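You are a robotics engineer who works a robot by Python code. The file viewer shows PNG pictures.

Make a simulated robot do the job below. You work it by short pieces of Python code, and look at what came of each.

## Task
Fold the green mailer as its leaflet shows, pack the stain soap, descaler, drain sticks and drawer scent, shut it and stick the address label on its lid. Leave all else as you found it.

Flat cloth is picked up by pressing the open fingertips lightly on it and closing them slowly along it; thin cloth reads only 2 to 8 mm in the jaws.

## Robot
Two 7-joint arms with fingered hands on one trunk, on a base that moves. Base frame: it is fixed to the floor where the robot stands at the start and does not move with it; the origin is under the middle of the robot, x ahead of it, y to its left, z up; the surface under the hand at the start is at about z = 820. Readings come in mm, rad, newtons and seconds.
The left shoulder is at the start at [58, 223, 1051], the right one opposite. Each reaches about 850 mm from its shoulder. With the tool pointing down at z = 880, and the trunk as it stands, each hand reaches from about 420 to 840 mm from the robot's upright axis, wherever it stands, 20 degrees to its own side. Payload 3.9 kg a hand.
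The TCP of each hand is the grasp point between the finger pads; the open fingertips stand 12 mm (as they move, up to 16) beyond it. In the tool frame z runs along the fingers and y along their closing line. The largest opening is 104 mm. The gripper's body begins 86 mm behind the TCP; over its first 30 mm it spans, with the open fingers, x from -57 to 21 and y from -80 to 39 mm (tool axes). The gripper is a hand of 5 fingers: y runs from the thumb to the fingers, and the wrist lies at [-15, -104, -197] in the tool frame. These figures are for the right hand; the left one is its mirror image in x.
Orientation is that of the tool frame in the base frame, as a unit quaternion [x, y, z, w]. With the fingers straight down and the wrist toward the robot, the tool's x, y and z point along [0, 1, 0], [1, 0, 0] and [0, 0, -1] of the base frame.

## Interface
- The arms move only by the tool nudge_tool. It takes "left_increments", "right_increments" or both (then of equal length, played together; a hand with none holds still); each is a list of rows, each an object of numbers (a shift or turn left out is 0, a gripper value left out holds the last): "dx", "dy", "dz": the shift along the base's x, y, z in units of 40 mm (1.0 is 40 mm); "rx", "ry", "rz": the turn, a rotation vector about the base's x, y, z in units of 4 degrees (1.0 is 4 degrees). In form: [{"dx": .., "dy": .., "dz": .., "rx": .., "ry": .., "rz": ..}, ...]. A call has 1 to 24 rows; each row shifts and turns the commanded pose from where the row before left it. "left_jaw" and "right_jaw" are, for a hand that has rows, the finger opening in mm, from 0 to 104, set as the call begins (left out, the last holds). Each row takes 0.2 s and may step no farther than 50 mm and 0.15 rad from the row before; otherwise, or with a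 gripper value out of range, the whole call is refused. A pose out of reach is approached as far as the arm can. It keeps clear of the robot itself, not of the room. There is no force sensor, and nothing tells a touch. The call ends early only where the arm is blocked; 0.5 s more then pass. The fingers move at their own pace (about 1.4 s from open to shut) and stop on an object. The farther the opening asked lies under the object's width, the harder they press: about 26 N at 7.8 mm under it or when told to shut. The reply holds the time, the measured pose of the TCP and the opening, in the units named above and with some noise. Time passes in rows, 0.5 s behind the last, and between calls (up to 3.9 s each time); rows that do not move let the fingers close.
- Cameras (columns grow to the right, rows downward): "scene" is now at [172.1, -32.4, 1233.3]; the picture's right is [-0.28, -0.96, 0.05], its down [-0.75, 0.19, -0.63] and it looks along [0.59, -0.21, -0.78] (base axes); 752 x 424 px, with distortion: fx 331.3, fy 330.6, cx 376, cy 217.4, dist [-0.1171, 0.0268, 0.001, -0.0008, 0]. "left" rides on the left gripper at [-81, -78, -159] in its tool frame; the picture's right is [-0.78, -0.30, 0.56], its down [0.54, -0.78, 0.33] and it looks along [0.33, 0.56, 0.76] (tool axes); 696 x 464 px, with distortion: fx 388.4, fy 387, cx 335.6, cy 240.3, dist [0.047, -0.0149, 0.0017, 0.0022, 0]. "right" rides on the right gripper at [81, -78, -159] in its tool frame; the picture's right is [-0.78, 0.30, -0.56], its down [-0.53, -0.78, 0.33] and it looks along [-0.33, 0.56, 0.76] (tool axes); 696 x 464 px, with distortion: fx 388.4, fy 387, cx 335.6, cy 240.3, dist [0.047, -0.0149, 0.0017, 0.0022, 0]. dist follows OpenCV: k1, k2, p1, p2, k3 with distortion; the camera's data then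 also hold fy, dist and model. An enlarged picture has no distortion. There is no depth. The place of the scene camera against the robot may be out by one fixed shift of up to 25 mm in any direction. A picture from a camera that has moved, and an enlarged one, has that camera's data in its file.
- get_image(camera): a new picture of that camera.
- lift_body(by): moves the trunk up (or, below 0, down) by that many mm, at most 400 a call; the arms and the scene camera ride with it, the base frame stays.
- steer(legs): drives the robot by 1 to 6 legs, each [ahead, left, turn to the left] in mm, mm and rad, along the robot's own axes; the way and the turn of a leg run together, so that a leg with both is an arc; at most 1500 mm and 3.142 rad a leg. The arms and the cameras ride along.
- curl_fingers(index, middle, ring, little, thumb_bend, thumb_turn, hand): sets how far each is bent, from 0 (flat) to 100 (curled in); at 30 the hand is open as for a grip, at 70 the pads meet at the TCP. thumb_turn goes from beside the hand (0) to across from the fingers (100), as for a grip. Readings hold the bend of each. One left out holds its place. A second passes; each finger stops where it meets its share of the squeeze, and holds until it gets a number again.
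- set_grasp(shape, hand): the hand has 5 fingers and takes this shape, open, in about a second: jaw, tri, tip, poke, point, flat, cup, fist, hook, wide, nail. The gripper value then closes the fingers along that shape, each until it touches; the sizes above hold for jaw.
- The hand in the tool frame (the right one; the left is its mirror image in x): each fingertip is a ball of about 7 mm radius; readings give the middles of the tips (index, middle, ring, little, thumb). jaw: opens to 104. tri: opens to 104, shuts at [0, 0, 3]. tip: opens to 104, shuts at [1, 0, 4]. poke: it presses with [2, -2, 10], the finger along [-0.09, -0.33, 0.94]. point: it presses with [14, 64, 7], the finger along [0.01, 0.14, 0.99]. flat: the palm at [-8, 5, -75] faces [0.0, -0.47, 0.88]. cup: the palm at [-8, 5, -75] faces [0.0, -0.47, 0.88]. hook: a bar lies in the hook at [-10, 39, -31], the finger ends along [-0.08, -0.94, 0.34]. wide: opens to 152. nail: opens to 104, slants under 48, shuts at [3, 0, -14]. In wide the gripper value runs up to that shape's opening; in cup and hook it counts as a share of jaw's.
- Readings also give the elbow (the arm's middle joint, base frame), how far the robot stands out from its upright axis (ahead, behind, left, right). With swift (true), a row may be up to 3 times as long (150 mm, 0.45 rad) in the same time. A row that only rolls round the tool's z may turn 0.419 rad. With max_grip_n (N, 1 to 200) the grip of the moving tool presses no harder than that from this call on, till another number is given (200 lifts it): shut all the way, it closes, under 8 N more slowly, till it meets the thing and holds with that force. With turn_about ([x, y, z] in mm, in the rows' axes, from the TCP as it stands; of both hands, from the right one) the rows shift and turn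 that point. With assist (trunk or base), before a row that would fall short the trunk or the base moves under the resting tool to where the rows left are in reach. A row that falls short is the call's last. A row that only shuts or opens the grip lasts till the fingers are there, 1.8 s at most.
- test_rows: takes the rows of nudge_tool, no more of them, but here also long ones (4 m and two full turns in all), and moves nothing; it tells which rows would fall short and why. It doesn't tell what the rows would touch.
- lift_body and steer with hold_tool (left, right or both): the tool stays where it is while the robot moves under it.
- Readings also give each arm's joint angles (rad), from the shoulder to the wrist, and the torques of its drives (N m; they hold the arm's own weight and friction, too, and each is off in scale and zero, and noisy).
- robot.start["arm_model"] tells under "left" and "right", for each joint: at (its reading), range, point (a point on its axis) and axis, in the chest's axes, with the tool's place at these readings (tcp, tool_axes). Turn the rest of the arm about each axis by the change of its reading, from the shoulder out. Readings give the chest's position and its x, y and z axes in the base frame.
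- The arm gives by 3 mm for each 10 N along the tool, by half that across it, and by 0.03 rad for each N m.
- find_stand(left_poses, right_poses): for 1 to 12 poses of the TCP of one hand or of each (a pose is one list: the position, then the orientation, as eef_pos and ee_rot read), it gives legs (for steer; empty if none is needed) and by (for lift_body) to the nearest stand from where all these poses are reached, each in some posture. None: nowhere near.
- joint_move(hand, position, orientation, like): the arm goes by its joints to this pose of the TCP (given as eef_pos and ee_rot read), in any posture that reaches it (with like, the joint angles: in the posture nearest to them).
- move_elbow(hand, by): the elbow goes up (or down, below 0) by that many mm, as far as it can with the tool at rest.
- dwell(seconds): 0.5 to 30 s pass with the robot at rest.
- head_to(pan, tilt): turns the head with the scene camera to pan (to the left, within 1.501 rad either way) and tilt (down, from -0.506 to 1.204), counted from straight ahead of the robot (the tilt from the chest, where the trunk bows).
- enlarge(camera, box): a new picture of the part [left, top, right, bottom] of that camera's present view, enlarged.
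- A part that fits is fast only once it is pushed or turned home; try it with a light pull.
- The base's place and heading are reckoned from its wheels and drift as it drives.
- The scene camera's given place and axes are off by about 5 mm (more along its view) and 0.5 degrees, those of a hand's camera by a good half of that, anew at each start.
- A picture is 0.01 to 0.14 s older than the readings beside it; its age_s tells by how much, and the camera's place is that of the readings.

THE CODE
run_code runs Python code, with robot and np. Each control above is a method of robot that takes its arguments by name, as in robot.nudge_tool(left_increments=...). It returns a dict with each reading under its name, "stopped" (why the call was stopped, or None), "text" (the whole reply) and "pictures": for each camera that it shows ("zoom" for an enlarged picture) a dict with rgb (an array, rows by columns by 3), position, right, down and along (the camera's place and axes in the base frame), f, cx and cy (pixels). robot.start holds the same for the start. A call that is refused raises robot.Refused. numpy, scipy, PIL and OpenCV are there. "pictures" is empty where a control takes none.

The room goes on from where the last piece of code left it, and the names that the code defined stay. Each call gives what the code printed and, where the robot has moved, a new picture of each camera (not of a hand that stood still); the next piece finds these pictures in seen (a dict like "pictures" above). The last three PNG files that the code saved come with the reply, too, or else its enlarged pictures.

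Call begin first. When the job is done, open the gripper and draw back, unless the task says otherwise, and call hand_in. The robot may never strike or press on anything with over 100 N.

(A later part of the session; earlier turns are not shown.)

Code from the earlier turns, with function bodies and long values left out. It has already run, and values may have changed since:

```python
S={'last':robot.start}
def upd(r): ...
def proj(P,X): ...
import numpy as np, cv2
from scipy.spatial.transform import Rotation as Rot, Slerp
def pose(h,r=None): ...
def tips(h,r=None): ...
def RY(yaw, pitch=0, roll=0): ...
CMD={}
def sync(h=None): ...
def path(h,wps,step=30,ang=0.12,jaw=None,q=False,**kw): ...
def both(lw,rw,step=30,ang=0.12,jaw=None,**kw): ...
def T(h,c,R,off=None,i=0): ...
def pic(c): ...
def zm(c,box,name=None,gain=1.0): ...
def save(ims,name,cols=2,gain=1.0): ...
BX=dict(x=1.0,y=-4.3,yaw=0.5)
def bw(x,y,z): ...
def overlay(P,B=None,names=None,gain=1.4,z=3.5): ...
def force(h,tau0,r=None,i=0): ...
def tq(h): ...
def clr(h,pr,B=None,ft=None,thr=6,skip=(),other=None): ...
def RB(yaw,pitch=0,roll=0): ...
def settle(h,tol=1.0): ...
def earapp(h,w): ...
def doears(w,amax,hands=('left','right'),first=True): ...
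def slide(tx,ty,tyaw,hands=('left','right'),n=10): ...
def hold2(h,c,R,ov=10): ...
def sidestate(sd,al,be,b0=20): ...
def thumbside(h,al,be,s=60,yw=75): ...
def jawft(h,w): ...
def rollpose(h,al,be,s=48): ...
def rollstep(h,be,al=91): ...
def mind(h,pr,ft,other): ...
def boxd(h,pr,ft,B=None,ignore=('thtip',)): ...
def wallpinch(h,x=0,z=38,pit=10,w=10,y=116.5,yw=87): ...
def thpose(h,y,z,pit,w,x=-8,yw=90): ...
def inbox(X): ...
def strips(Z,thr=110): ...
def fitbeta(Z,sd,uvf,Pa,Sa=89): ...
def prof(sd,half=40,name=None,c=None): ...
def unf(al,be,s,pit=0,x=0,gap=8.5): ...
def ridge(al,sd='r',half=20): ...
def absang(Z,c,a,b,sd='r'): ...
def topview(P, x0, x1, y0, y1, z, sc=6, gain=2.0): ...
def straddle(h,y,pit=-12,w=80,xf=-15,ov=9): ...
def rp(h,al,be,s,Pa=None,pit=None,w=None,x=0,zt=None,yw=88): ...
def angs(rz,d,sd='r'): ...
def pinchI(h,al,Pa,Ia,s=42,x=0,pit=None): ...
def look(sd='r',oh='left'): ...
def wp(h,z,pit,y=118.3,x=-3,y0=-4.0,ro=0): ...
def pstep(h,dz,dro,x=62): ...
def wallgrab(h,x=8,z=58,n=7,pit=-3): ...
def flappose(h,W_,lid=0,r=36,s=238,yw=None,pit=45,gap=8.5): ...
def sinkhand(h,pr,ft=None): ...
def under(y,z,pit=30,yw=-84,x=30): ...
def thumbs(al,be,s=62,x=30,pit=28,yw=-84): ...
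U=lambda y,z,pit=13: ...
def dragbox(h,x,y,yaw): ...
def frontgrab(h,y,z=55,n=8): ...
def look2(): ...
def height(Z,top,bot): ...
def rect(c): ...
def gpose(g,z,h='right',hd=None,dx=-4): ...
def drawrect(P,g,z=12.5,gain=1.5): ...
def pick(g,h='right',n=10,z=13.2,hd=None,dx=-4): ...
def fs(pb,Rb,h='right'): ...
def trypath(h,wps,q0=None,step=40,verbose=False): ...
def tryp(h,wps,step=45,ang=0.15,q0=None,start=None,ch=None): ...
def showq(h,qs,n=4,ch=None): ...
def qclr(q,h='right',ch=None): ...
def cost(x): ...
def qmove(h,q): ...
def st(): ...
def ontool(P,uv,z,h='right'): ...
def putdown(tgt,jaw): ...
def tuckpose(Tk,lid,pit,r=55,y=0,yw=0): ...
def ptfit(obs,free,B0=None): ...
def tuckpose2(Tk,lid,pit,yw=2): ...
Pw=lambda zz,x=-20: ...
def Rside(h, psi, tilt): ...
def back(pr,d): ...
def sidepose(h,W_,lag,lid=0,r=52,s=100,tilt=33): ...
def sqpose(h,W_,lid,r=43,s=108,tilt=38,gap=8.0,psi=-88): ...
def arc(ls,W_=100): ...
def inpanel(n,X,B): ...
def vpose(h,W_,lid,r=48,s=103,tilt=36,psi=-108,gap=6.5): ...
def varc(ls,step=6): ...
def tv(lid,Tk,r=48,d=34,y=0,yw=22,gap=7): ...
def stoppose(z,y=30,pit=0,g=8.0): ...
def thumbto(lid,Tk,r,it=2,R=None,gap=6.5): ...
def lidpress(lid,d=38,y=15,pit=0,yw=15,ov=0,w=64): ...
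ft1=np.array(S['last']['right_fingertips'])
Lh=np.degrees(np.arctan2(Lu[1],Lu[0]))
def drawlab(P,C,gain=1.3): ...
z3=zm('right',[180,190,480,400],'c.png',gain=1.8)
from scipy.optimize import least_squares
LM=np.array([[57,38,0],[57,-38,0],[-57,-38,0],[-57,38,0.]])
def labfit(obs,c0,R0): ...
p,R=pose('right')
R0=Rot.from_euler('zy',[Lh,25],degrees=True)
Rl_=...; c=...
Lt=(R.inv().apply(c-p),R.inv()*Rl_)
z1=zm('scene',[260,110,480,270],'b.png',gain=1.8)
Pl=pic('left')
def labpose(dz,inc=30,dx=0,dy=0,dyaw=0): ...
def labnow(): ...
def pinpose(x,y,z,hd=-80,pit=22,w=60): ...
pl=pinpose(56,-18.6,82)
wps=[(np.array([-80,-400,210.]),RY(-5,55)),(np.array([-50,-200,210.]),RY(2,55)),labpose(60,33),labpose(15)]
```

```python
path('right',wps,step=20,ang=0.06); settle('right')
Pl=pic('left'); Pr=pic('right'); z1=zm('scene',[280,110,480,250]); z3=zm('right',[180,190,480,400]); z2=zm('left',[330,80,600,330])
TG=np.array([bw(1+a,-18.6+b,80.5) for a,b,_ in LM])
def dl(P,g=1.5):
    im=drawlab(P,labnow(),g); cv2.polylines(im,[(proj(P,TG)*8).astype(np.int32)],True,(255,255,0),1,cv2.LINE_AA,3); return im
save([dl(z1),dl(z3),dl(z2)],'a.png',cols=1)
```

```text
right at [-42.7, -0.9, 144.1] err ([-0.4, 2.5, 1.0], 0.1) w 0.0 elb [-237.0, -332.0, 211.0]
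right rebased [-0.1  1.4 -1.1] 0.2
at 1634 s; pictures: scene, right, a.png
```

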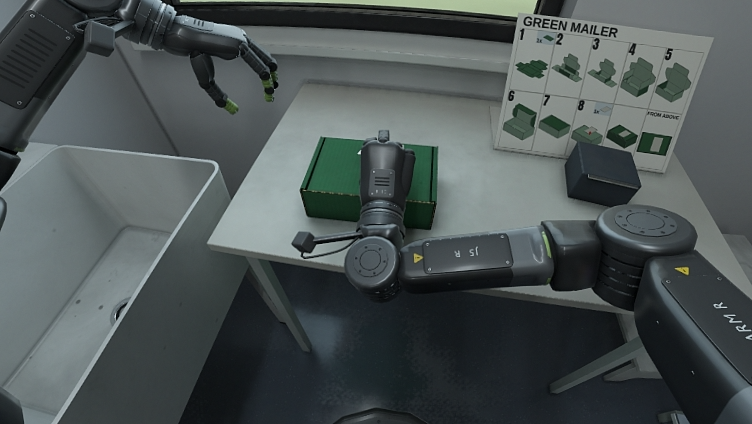

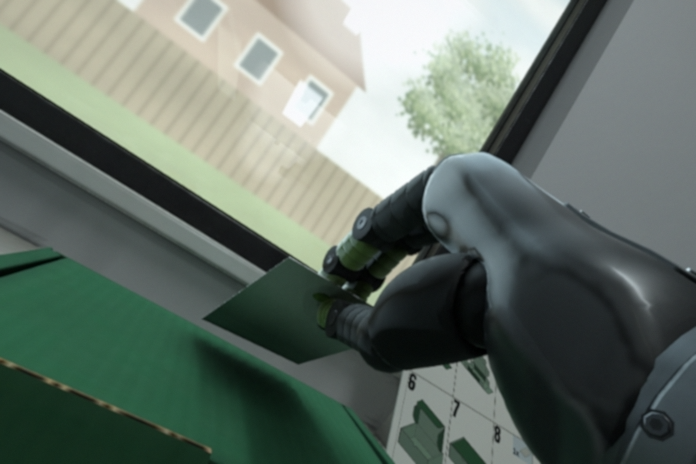

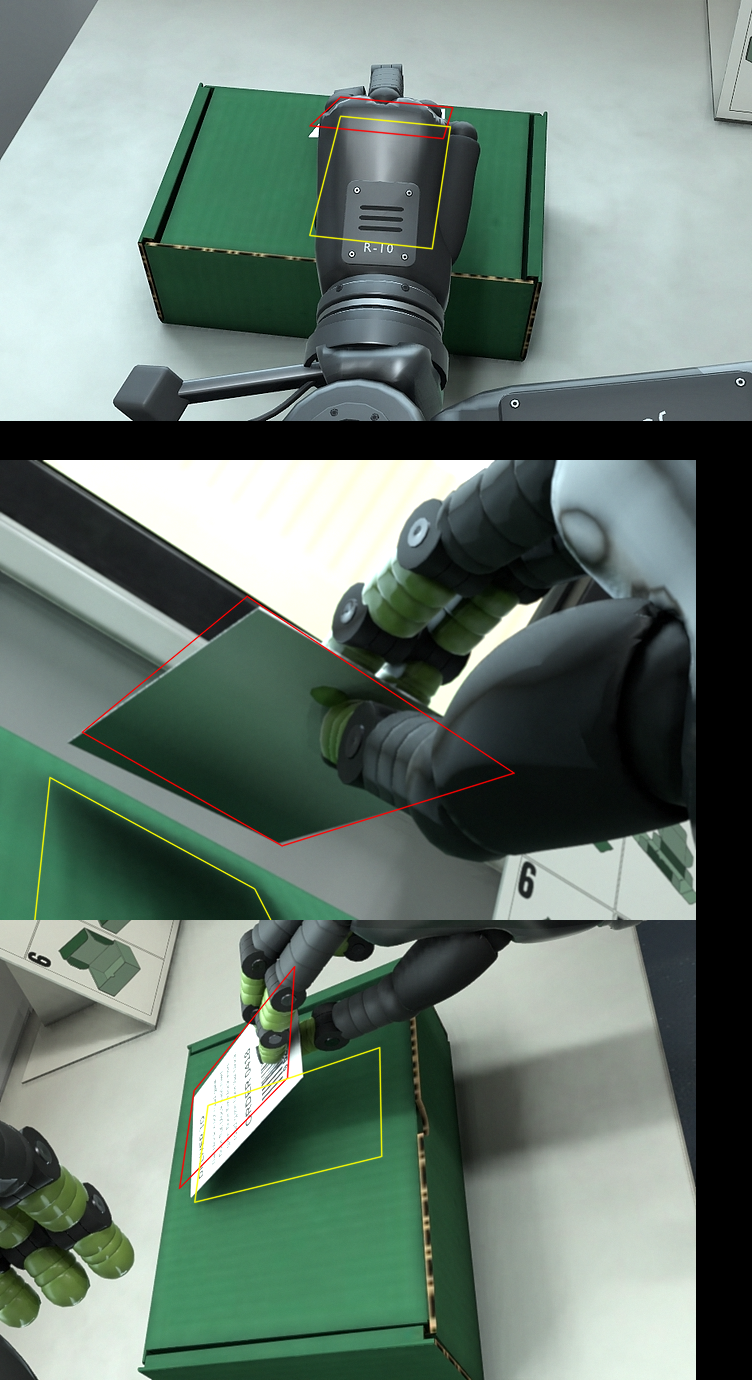

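```python
p,R=pose('right'); c0=p+R.apply(Lt[0]); R0=R*Lt[1]
c,Rl_=labfit([(z3,3,(259,147)),(z3,0,(69,282)),(z3,1,(277,384)),(z2,0,(192,277)),(z2,3,(303,156)),(z2,1,(194,178)),(z1,3,(309,136)),(z1,1,(446,108))],c0,R0)
Lt=(R.inv().apply(c-p),R.inv()*Rl_); print(Lt[0].round(1),Rl_.as_euler('ZYX',degrees=True).round(1),S['last']['right_fingertips'])
print('tips in label',Rl_.inv().apply(tips('right')[[0,1,4]]-c).round(1))
path('right',[labpose(8)],step=4,ang=0.03); settle('right')
pl=pinpose(56,-18.6,82)
path('left',[(pl[0]+[0,80,80],pl[1]),(pl[0]+[10,10,35],pl[1])],jaw=60,step=20); settle('left')
z1=zm('scene',[280,110,480,250]); z3=zm('right',[180,190,480,400]); z2=pic('left')
save([dl(z1),dl(z3),dl(z2)],'a.png',cols=1)
```

```text
[-2.5  0.9 -2.5 -0.7 -2.3 -1.2  0.4 -4.9 -1.5 -4.1  1.8 -4.5  1.5 -1.1  0.9  0.7]
[-3.  -0.1 41.3] [ 5.2 31.4 -2.7] [[7.9, 4.1, 2.8], [-8.9, 5.4, 4.2], [-25.0, -4.4, -65.8], [-37.0, -5.5, -71.6], [-0.5, -6.2, 2.0]]
tips in label [[-38.6  11.2   1.8]
 [-37.5  -5.7   2.6]
 [-38.8   3.2  -8.8]]
right at [-38.4, -3.9, 137.4] err ([-0.2, -1.8, 1.2], 0.2) w 0.5 elb [-244.0, -316.0, 201.0]
right rebased [-0.5 -1.7  1. ] 0.2
left at [62.8, -24.3, 141.1] err ([-0.7, 1.5, 0.6], 0.2) w 59.6 elb [-255.0, 219.0, 252.0]
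left rebased [-0.3  1.2  0.4] 0.2
at 1641 s; pictures: scene, right, left, a.png
```

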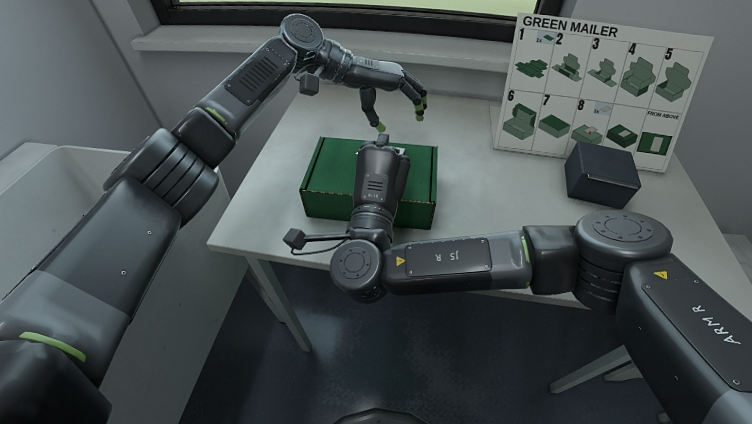

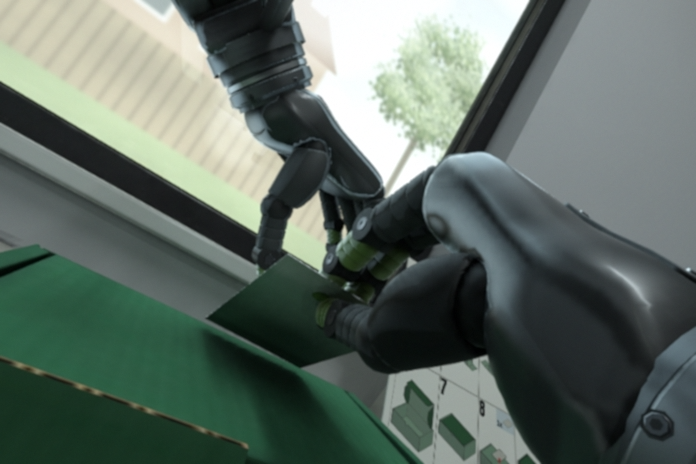

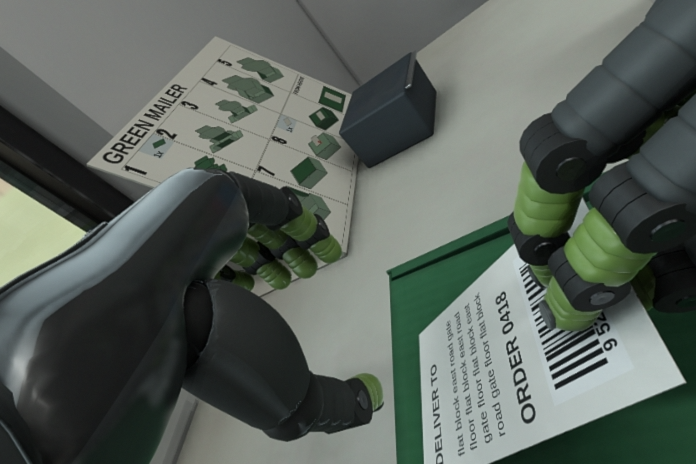

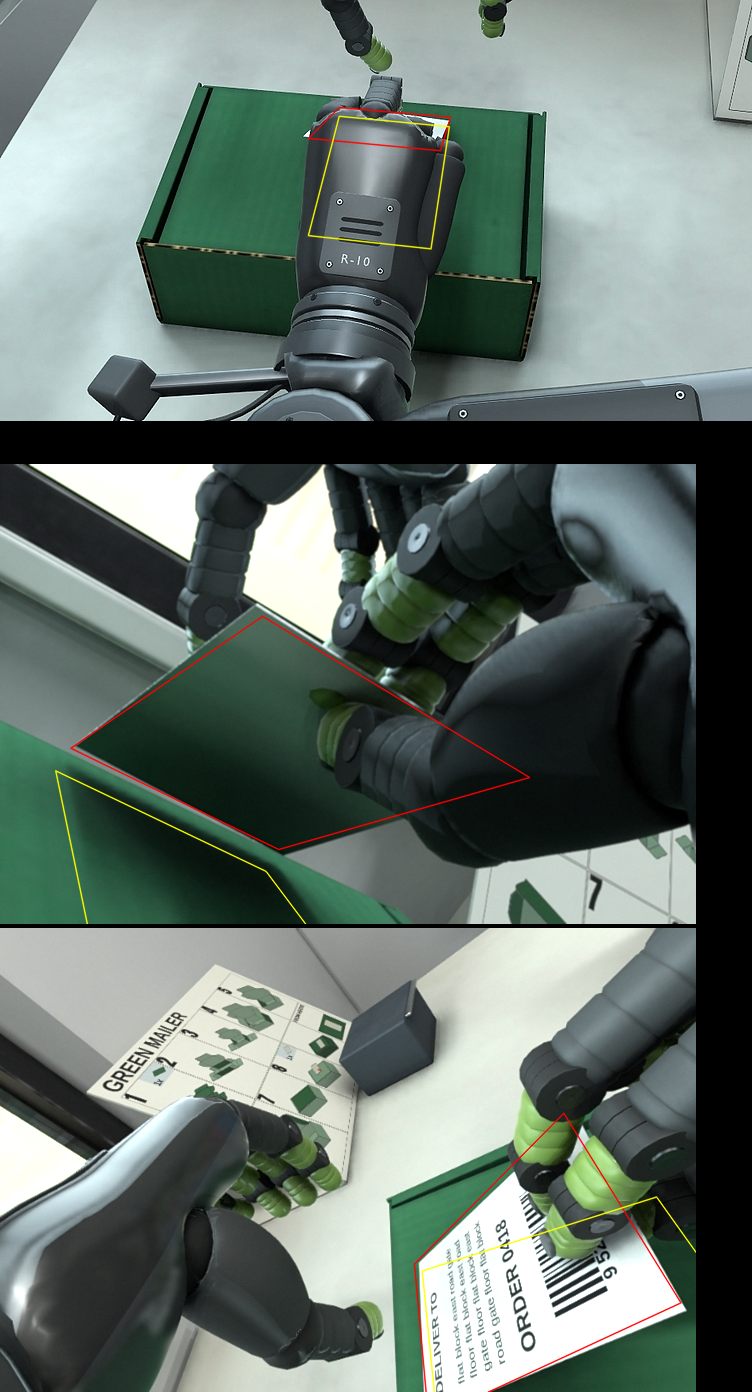

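```python
path('right',[labpose(-1.5,dyaw=1.0,dy=-0.5)],step=3,ang=0.02); settle('right')
z1=zm('scene',[280,110,480,250]); z3=zm('right',[180,190,480,400]); z2=pic('left')
save([dl(z1),dl(z3),dl(z2)],'a.png',cols=1)
```

```text
right at [-36.8, -3.8, 126.4] err ([1.4, 0.3, -0.3], 0.3) w 0.6 elb [-245.0, -319.0, 200.0]
right rebased [ 1.3  0.3 -0.4] 0.3
at 1643 s; pictures: scene, right, a.png
```

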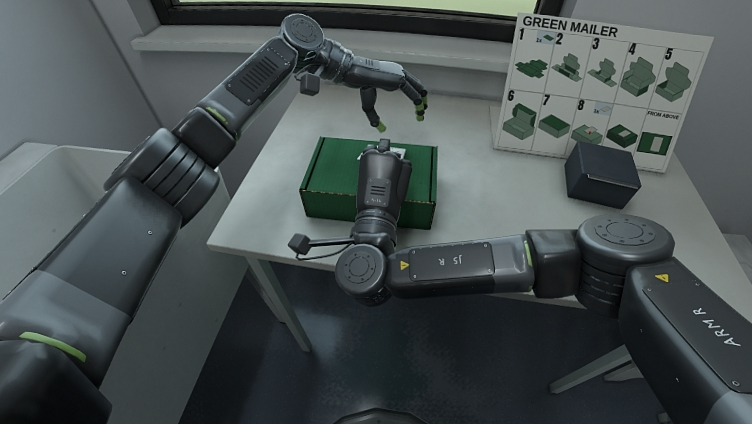

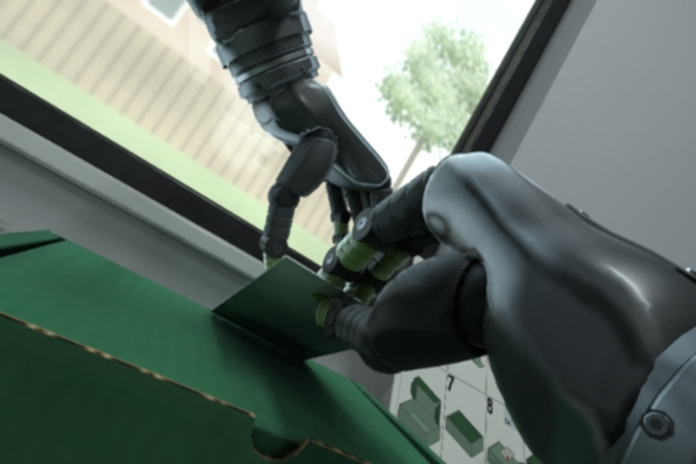

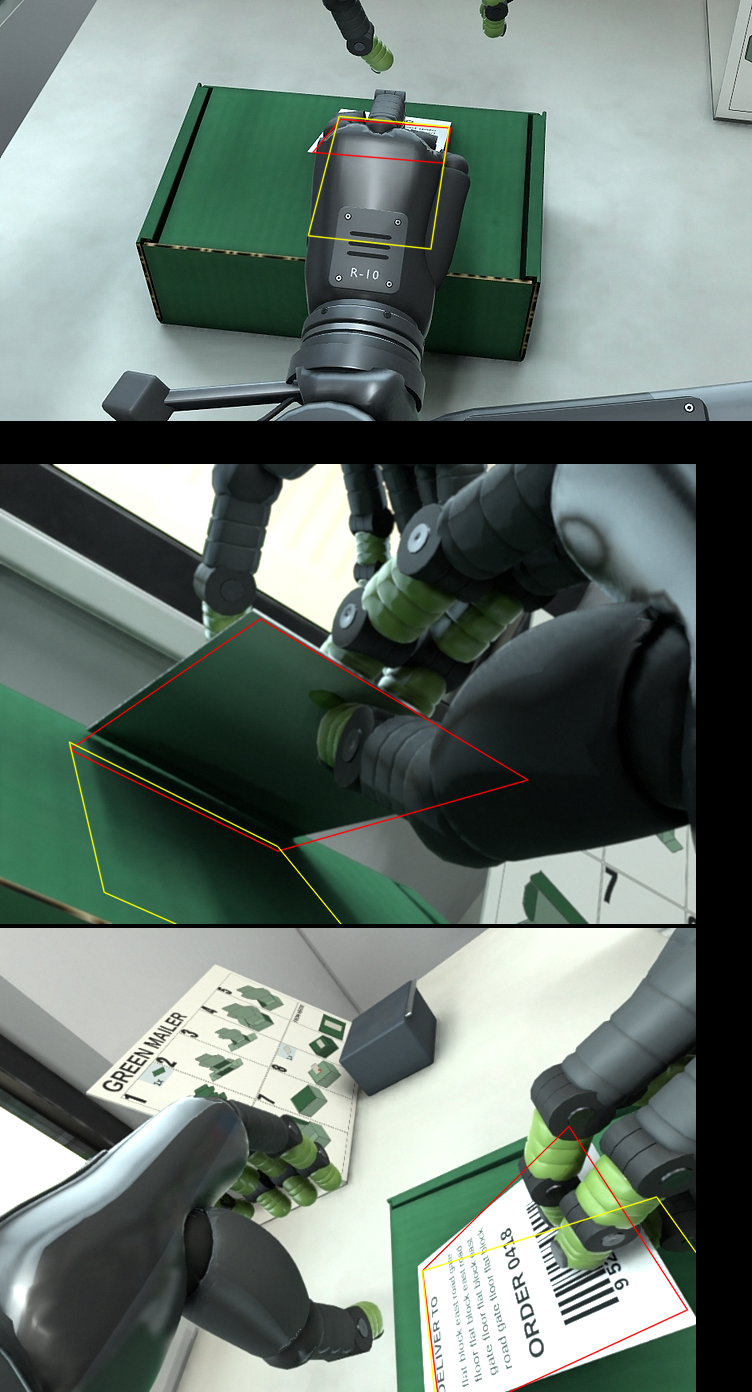

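```python
path('right',[labpose(-1.5,dyaw=1.3,dy=-1.0,dx=-1.5)],step=3,ang=0.02,q=True)
path('left',[pinpose(55,-18.6,94)],step=8); settle('left'); tl=tq('left')
for z in (89,87,85,83,81.5,80):
    path('left',[pinpose(55,-18.6,z)],q=True); F=force('left',tl); print(z,F.round(1),inpanel('base',tips('left')[4],BX).round(1),S['last']['left_fingertips'][4])
    if F[2]>3.0: break
zpin=z
z1=zm('scene',[280,110,480,250]); z3=zm('right',[180,190,480,400]); z2=pic('left')
save([dl(z1),dl(z3),dl(z2)],'a.png',cols=1)
```

```text
left at [52.2, -36.3, 117.7] err ([-0.3, -0.4, 0.2], 0.2) w 59.6 elb [-261.0, 218.0, 232.0]
89 [-0.2  0.9  0.6] [[ 53.5 -20.3  95.1]] [-0.4, -38.0, 3.2]
87 [ 0.7 -0.2  1.3] [[ 54.3 -20.3  94.1]] [-0.4, -38.0, 3.2]
85 [0.5 0.5 3.6] [[ 56.1 -20.2  94.7]] [1.5, -36.8, 2.3]
at 1647 s; pictures: scene, left, a.png
```

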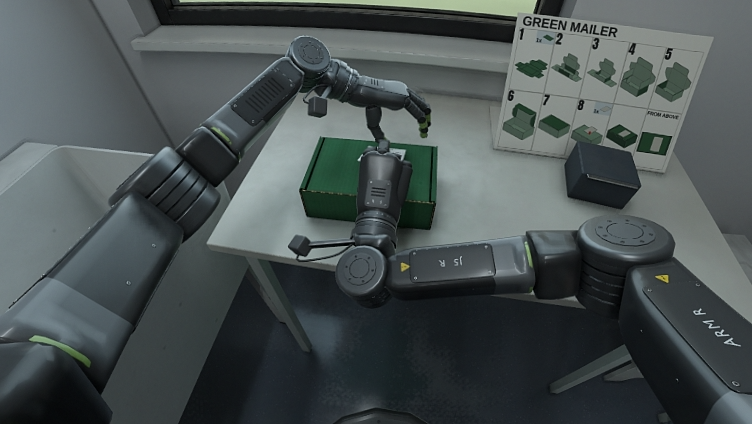

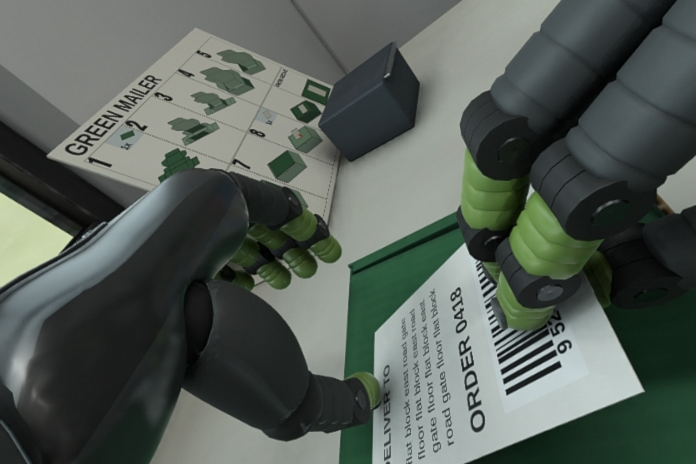

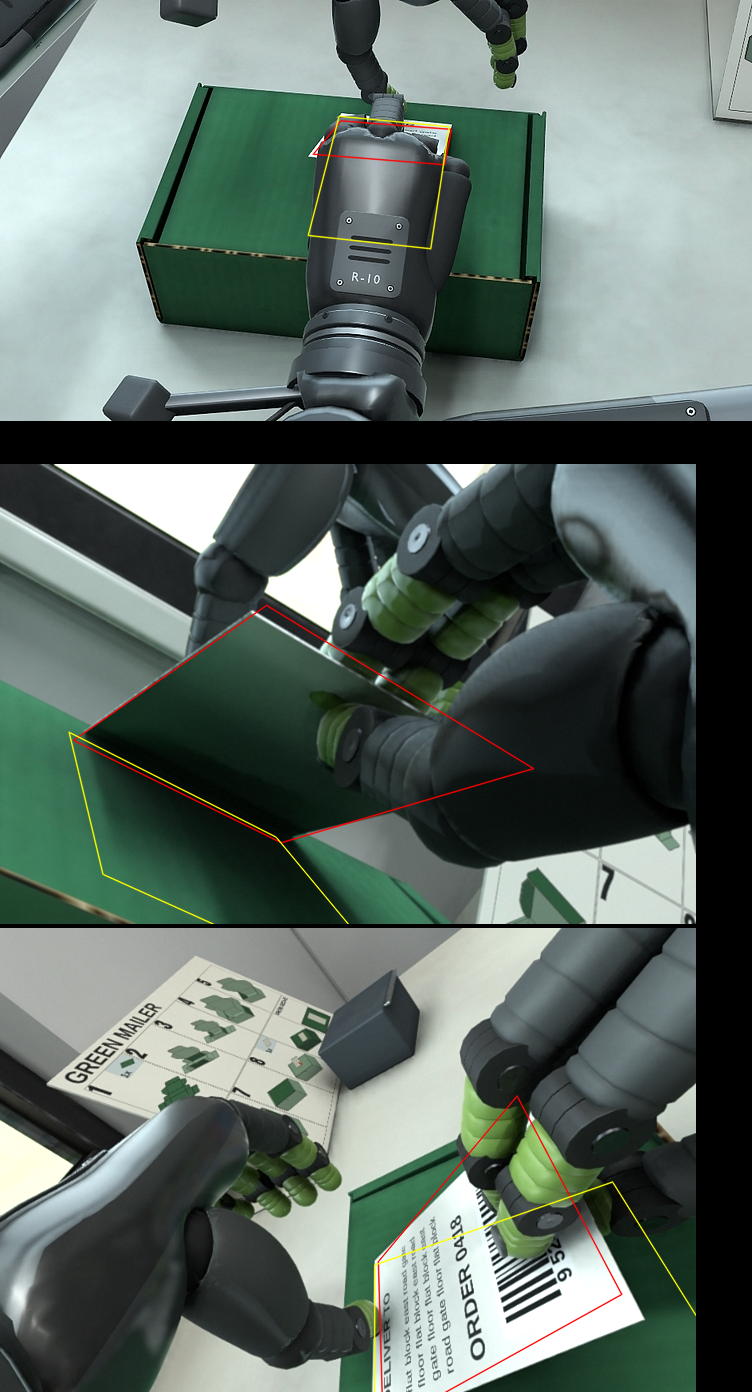

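```python
p,R=CMD['right']; ux=bw(1,0,0)-bw(0,0,0)
both([pinpose(54,-18.6,84.5)]*4,[(p,R)]*4,jaw={'right':16})
print(force('left',tl).round(1),S['last']['right_fingertips']); a1=pic('left')['rgb']
both([pinpose(53.5,-18.6,83.5)],[(p-ux*10-[0,0,5],R)],step=3); print(force('left',tl).round(1)); a2=pic('left')['rgb']
both([pinpose(53,-18.6,82.5)],[(p-ux*22-[0,0,6],R)],step=3); print(force('left',tl).round(1)); a3=pic('left')['rgb']
both([pinpose(53,-18.6,82)],[(p-ux*40-[0,0,4],R)],step=4); print(force('left',tl).round(1)); a4=dl(pic('left'),1.0)
save([a1,a2,a3,a4],'a.png',cols=2,gain=1.2)
```

```text
left at [50.7, -36.2, 109.5] err ([-0.8, -0.2, 1.5], 0.2) elb [-260.0, 218.0, 231.0]
right at [-40.7, -5.8, 126.6] err ([-1.0, -0.7, -0.1], 0.3) elb [-244.0, -321.0, 196.0]
[ 1.  -0.5  2.7] [[8.7, 14.3, 4.2], [-9.3, 14.0, 3.9], [-25.1, -6.4, -57.7], [-36.7, -7.3, -64.9], [0.1, -19.0, 3.6]]
left at [50.5, -36.8, 109.7] err ([-0.6, -0.8, 2.7], 0.2) elb [-264.0, 219.0, 228.0]
right at [-49.7, -6.9, 122.7] err ([-0.0, -1.4, 1.0], 0.3) elb [-252.0, -324.0, 182.0]
[0.6 1.  4.5]
left at [50.2, -37.9, 109.4] err ([-0.3, -1.9, 3.4], 0.3) elb [-266.0, 222.0, 230.0]
right at [-62.7, -5.7, 119.4] err ([-1.0, 0.3, -1.3], 0.3) elb [-259.0, -324.0, 168.0]
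[0.5 1.4 4.9]
left at [49.2, -36.6, 106.4] err ([-1.4, -0.6, 0.9], 0.3) elb [-261.0, 216.0, 227.0]
right at [-80.8, -6.1, 123.7] err ([-1.2, 0.5, 1.0], 0.3) elb [-271.0, -329.0, 152.0]
[-0.4  0.7  2.1]
at 1653 s; pictures: scene, right, left, a.png
```

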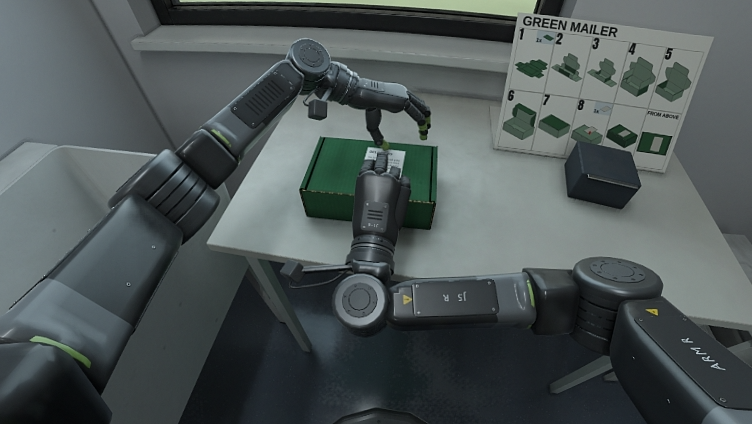

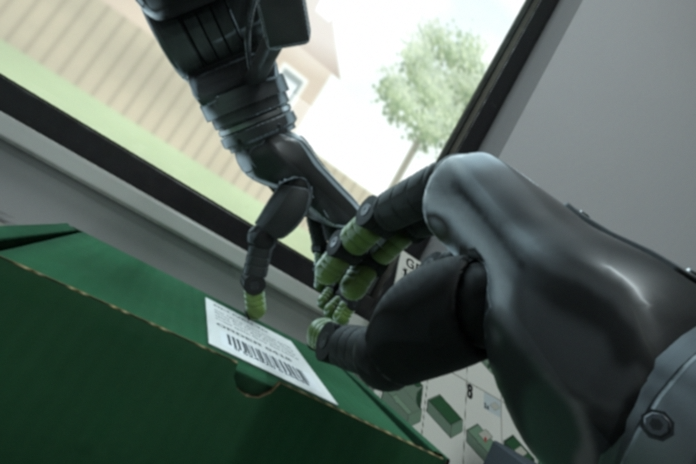

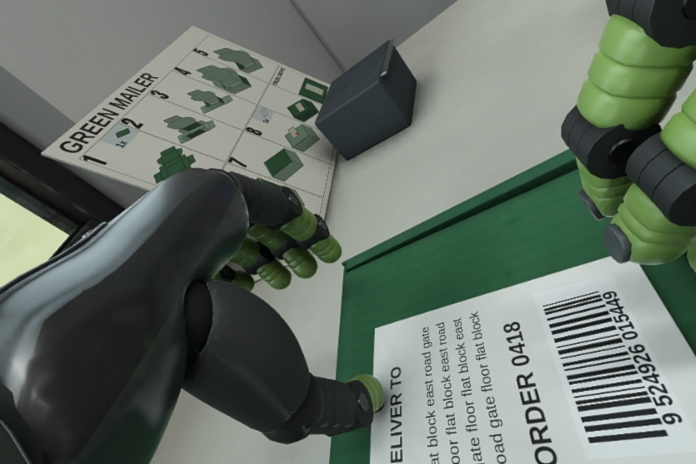

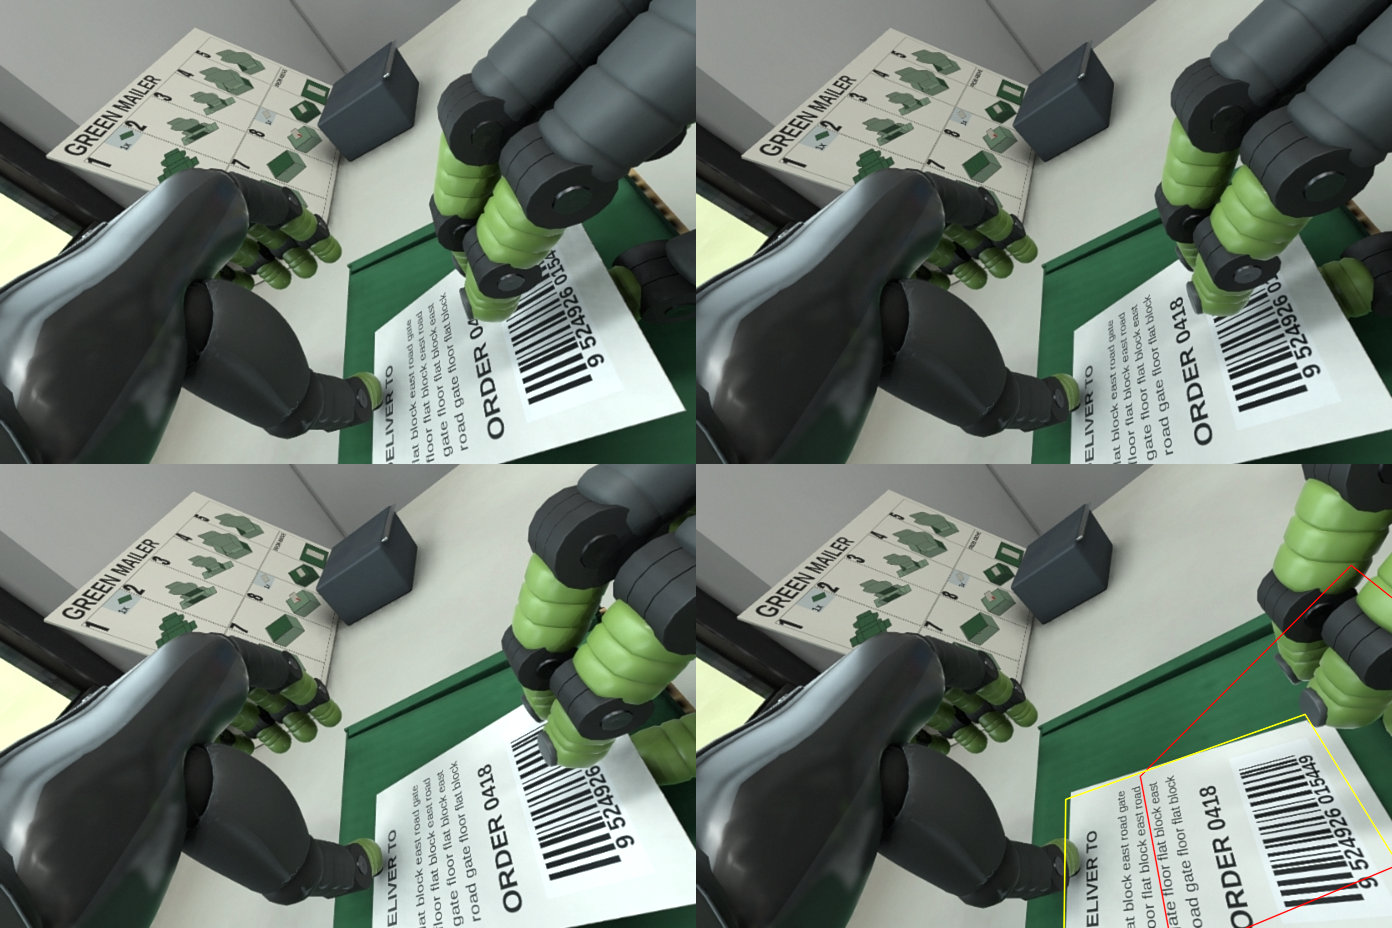

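```python
p,R=CMD['right']
path('right',[(p+[-10,-20,50],R),(np.array([-80,-230,210.]),RY(10,35))],step=20,max_grip_n=200)
def presslab(x,y,Fz=9):
    zl=82.3-(80-x)*0.028
    path('left',[pinpose(x,y,zl+10)],step=15,q=True); settle('left'); t0=tq('left')
    for dz in (1,-2,-4,-6,-8,-10):
        path('left',[pinpose(x,y,zl+dz)],step=5,q=True); F=force('left',t0)
        if F[2]>Fz: break
    path('left',[(None,None)]*3,q=True); print((x,y),dz,force('left',t0).round(1),inpanel('base',tips('left')[4],BX).round(1))
    path('left',[pinpose(x,y,zl+10)],step=8,q=True)
path('left',[pinpose(53,-18.6,79)],q=True); print(force('left',tl).round(1)); path('left',[pinpose(53,-18.6,94)],step=5,q=True)
presslab(1,-18.6)
z1=zm('scene',[280,110,480,250]); save([dl(z1),dl(pic('left'))],'a.png',cols=1)
```

```text
right at [-79.4, -231.7, 209.7] err ([0.6, -1.7, -0.3], 0.2) w 14.6 elb [-334.0, -568.0, 255.0]
[-0.1  2.8  6.6]
left rebased [ 0.6 -1.2  1.2] 0.2
(1, -18.6) -4 [-2.   2.5  9.3] [[ -0.2 -18.2  88.3]]
at 1665 s; pictures: scene, right, left, a.png
```

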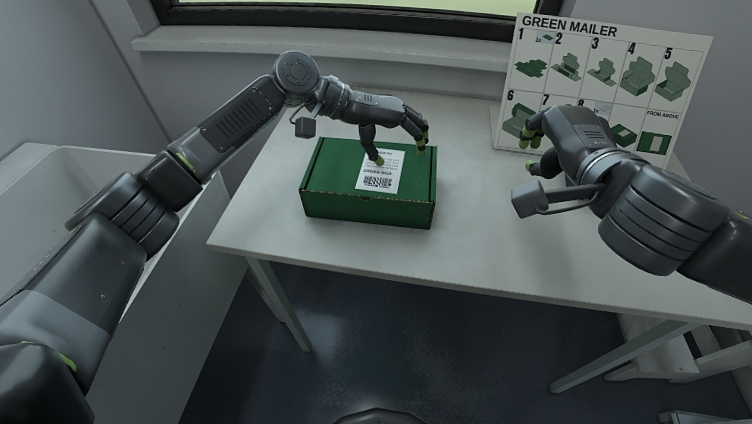

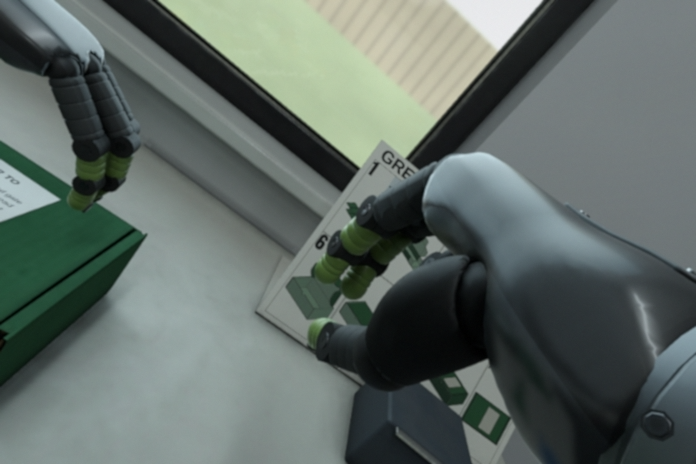

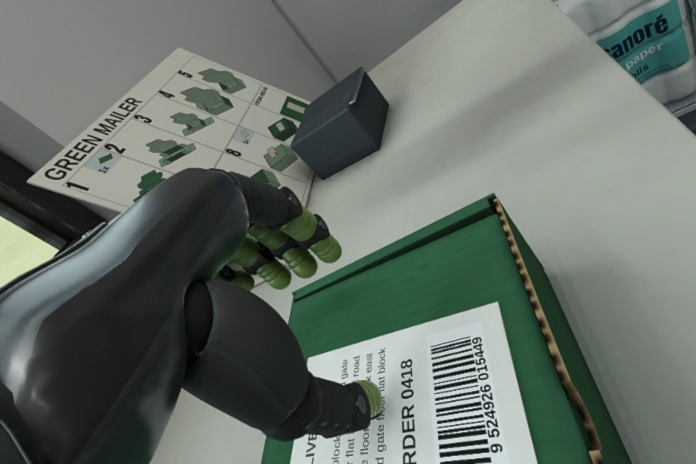

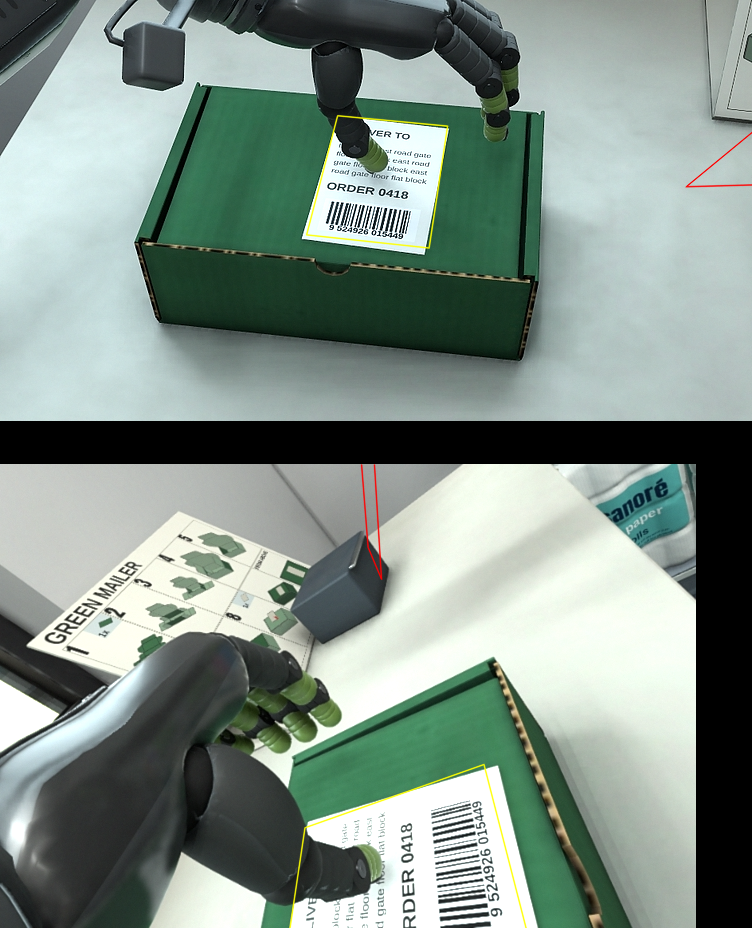

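```python
for x,y in [(42,7),(42,-44),(0,-44),(-44,-42),(-44,-17),(-44,9),(0,9),(22,-18),(-22,-17)]: presslab(x,y,8)
presslab(0,-18,14)
path('left',[pinpose(0,-18,130),(np.array([-20,150,210.]),RY(-60,15))],step=25)
z1=zm('scene',[280,110,480,250],'b.png',gain=1.5); z2=zm('left',[300,60,696,400],'c.png',gain=1.5)
```

```text
left rebased [-0.2  1.9 -0.6] 0.2
(42, 7) -4 [-1.7  2.1  7.9] [[40.9  5.9 89.3]]
left rebased [ 0.7 -1.  -0.4] 0.2
(42, -44) -6 [-2.2  3.3 11.2] [[ 40.  -45.4  90.3]]
left rebased [-1.4 -0.5  0.4] 0.3
(0, -44) -4 [-1.3  3.3  9.1] [[  1.7 -44.6  88.5]]
left rebased [ 1.2  1.3 -1.3] 0.3
(-44, -42) -6 [-2.2  3.4  8.4] [[-44.3 -42.4  87.5]]
left rebased [-1.1 -0.7 -0.9] 0.3
(-44, -17) -8 [-2.   4.6 10.8] [[-43.9 -17.5  86.5]]
left rebased [-0.9 -0.7  1.8] 0.1
(-44, 9) -4 [-1.8  2.4  8.1] [[-43.8   8.2  86.7]]
left rebased [-1.  -0.2 -0.1] 0.1
(0, 9) -4 [-1.5  4.1  9. ] [[ 1.2  9.4 88.1]]
left rebased [ 1.9  1.4 -0.6] 0.2
(22, -18) -6 [-1.2  2.   9.3] [[ 20.7 -19.2  88.5]]
left rebased [ 2.  -0.3  0.4] 0.2
(-22, -17) -6 [-0.5  2.5  9.8] [[-24.4 -19.2  87.3]]
left rebased [-2.9 -1.8  0.7] 0.3
(0, -18) -8 [-1.4  3.5 12.3] [[  1.2 -15.5  88. ]]
left at [-20.3, 152.9, 209.7] err ([-0.3, 2.9, -0.3], 0.3) w 60.4 elb [-359.0, 373.0, 275.0]
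at 1729 s; pictures: scene, left, b.png, c.png
```

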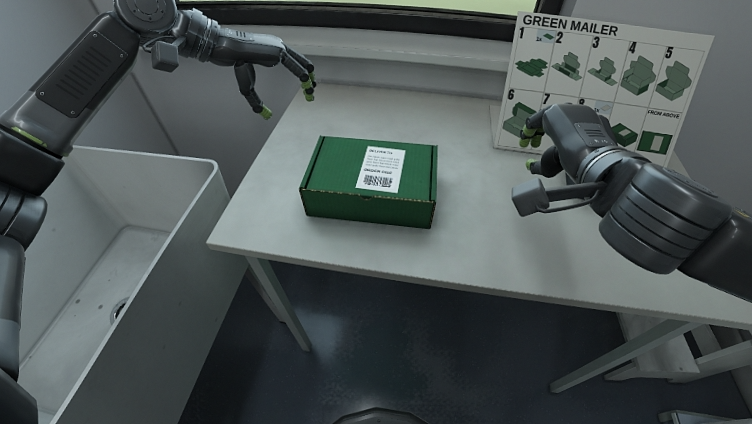

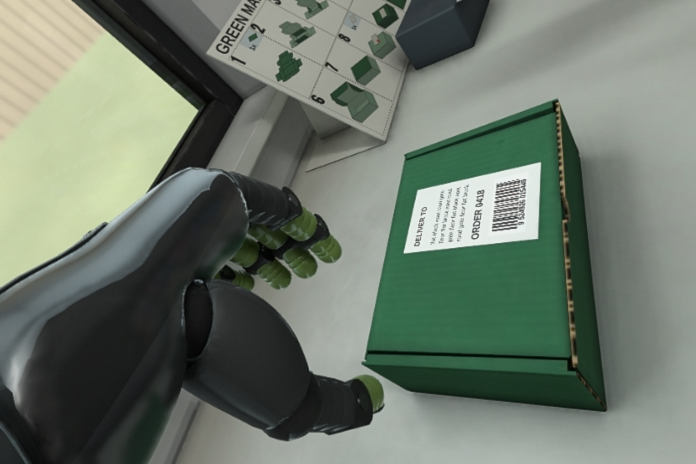

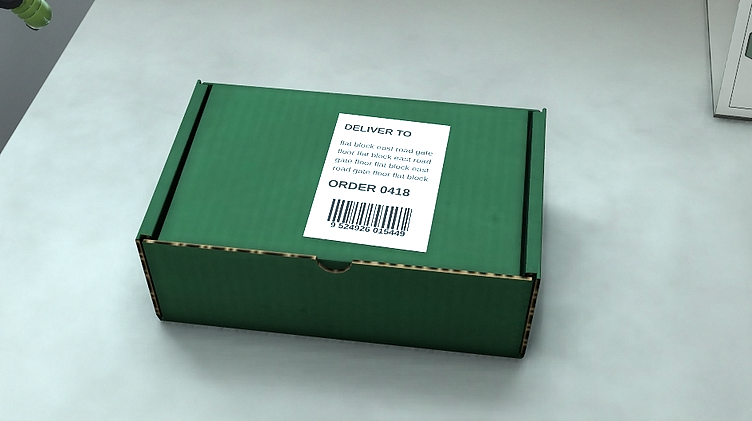

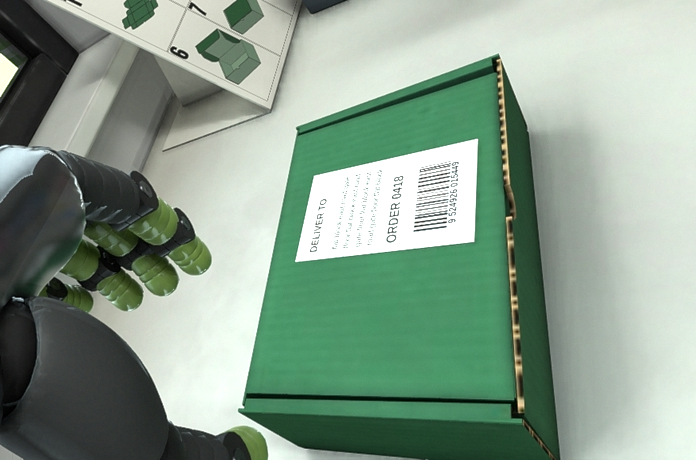

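```python
zA=zm('scene',[290,125,450,240])
path('left',[pinpose(-30,-17,130),pinpose(-30,-17,90)],step=25,q=True); settle('left'); t0=tq('left')
path('left',[pinpose(-30,-17,80),pinpose(-30,-17,77)],step=4,q=True); print(force('left',t0).round(1))
path('left',[pinpose(-30,-26,77)],step=2,q=True); print(force('left',t0).round(1),inpanel('base',tips('left')[4],BX).round(1))
path('left',[pinpose(-30,-26,90)],step=5,q=True)
path('left',[pinpose(-30,-18,130),(np.array([-20,150,210.]),RY(-60,15))],step=25)
zB=zm('scene',[290,125,450,240]); save([zA['rgb'],zB['rgb']],'a.png',cols=1,gain=1.3)
```

```text
left rebased [ 2.7 -0.1  0.7] 0.1
[-1.2  2.4  5.9]
[-2.   5.2  6.9] [[-30.6 -23.5  87. ]]
left at [-20.7, 152.4, 209.2] err ([-0.7, 2.4, -0.8], 0.2) w 61.3 elb [-358.0, 372.0, 273.0]
at 1740 s; pictures: scene, a.png
```

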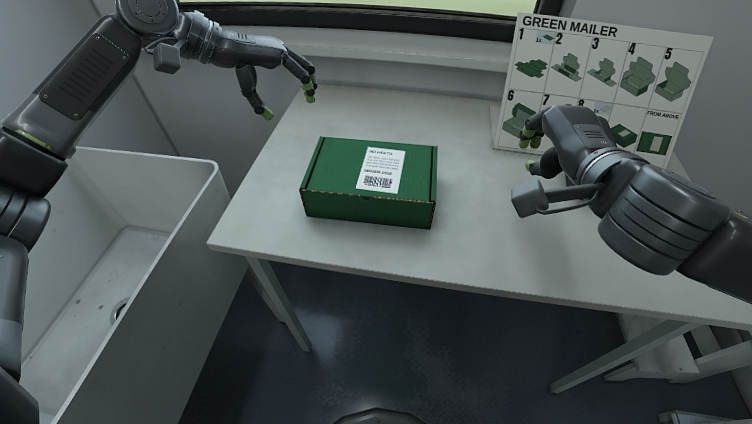

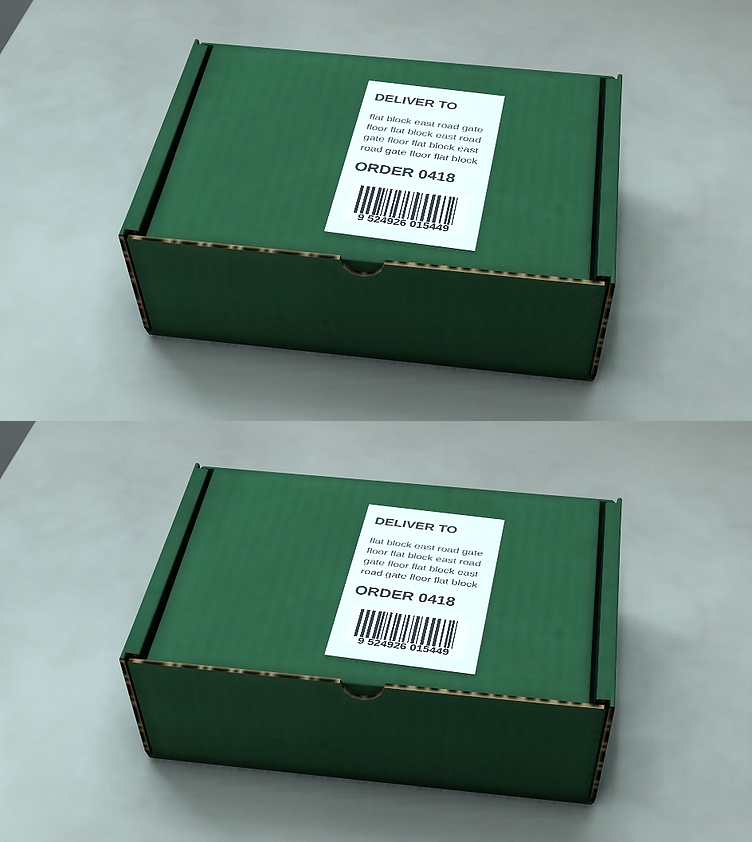

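```python
upd(robot.set_grasp(shape='jaw',hand='right'))
both([(np.array([-110,260,240.]),RY(-40,15))],[(np.array([-110,-330,250.]),RY(15,20))],jaw={'left':104,'right':104},step=25)
upd(robot.dwell(seconds=20))
upd(robot.head_to(pan=0.0,tilt=0.8))
Ps=pic('scene'); c=proj(Ps,bw(0,0,60))[0]
zC=zm('scene',[c[0]-90,c[1]-62,c[0]+90,c[1]+62],'b.png',gain=1.4)
print(S['last']['left_grip_width'], S['last']['right_grip_width'])
```

```text
left at [-111.0, 262.6, 238.4] err ([-1.0, 2.6, -1.6], 0.3) elb [-501.0, 444.0, 311.0]
right at [-111.1, -327.1, 250.4] err ([-1.1, 2.9, 0.4], 0.2) elb [-421.0, -634.0, 312.0]
96.6 95.6
at 1764 s; pictures: scene, right, left, b.png
```

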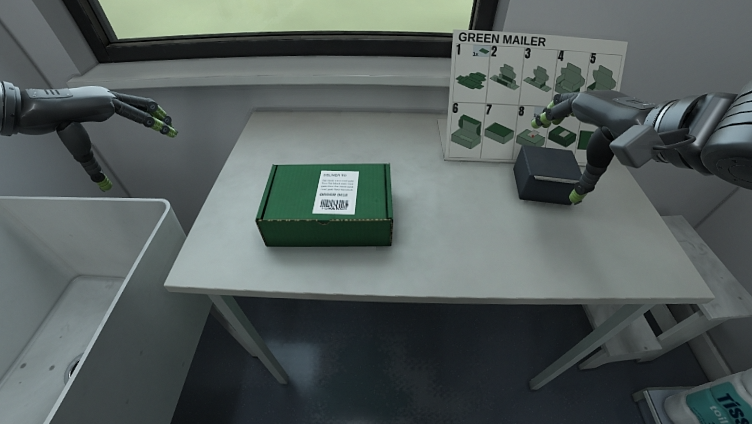

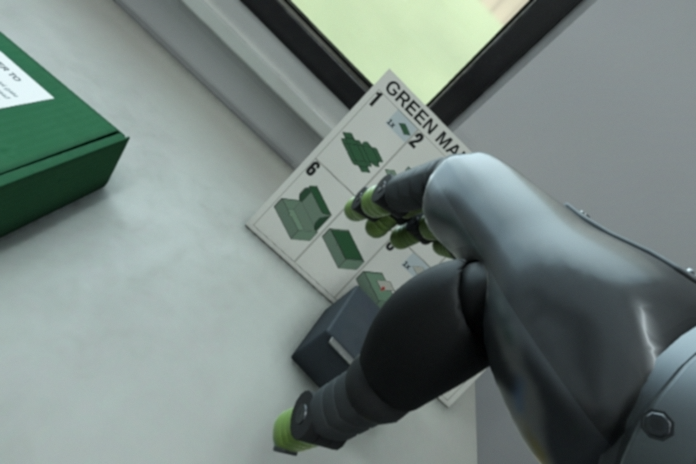

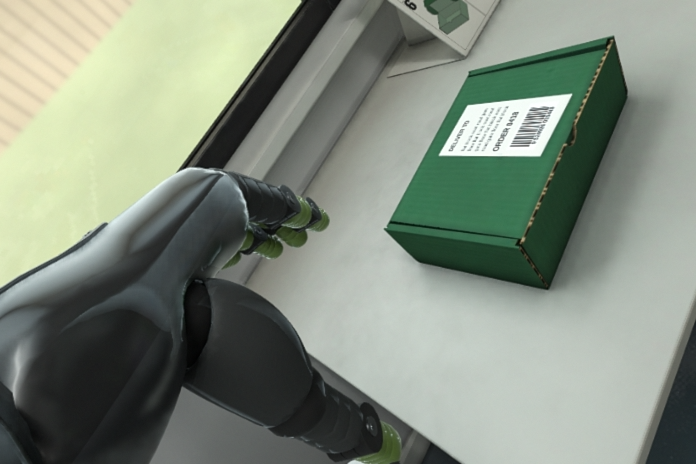

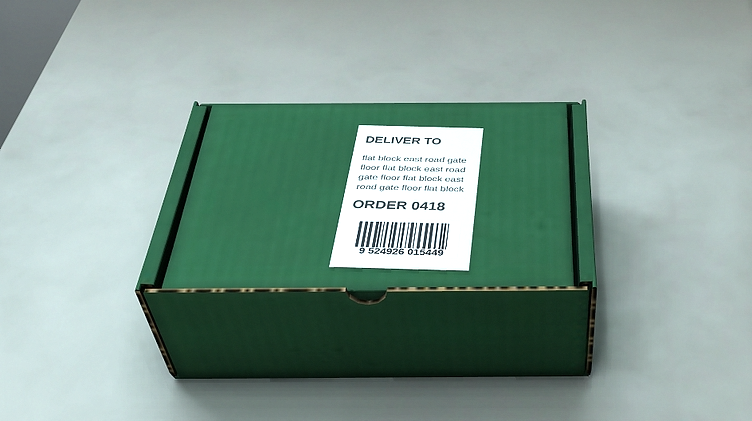

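Request:
hand_in()

```text
Handed in.
```

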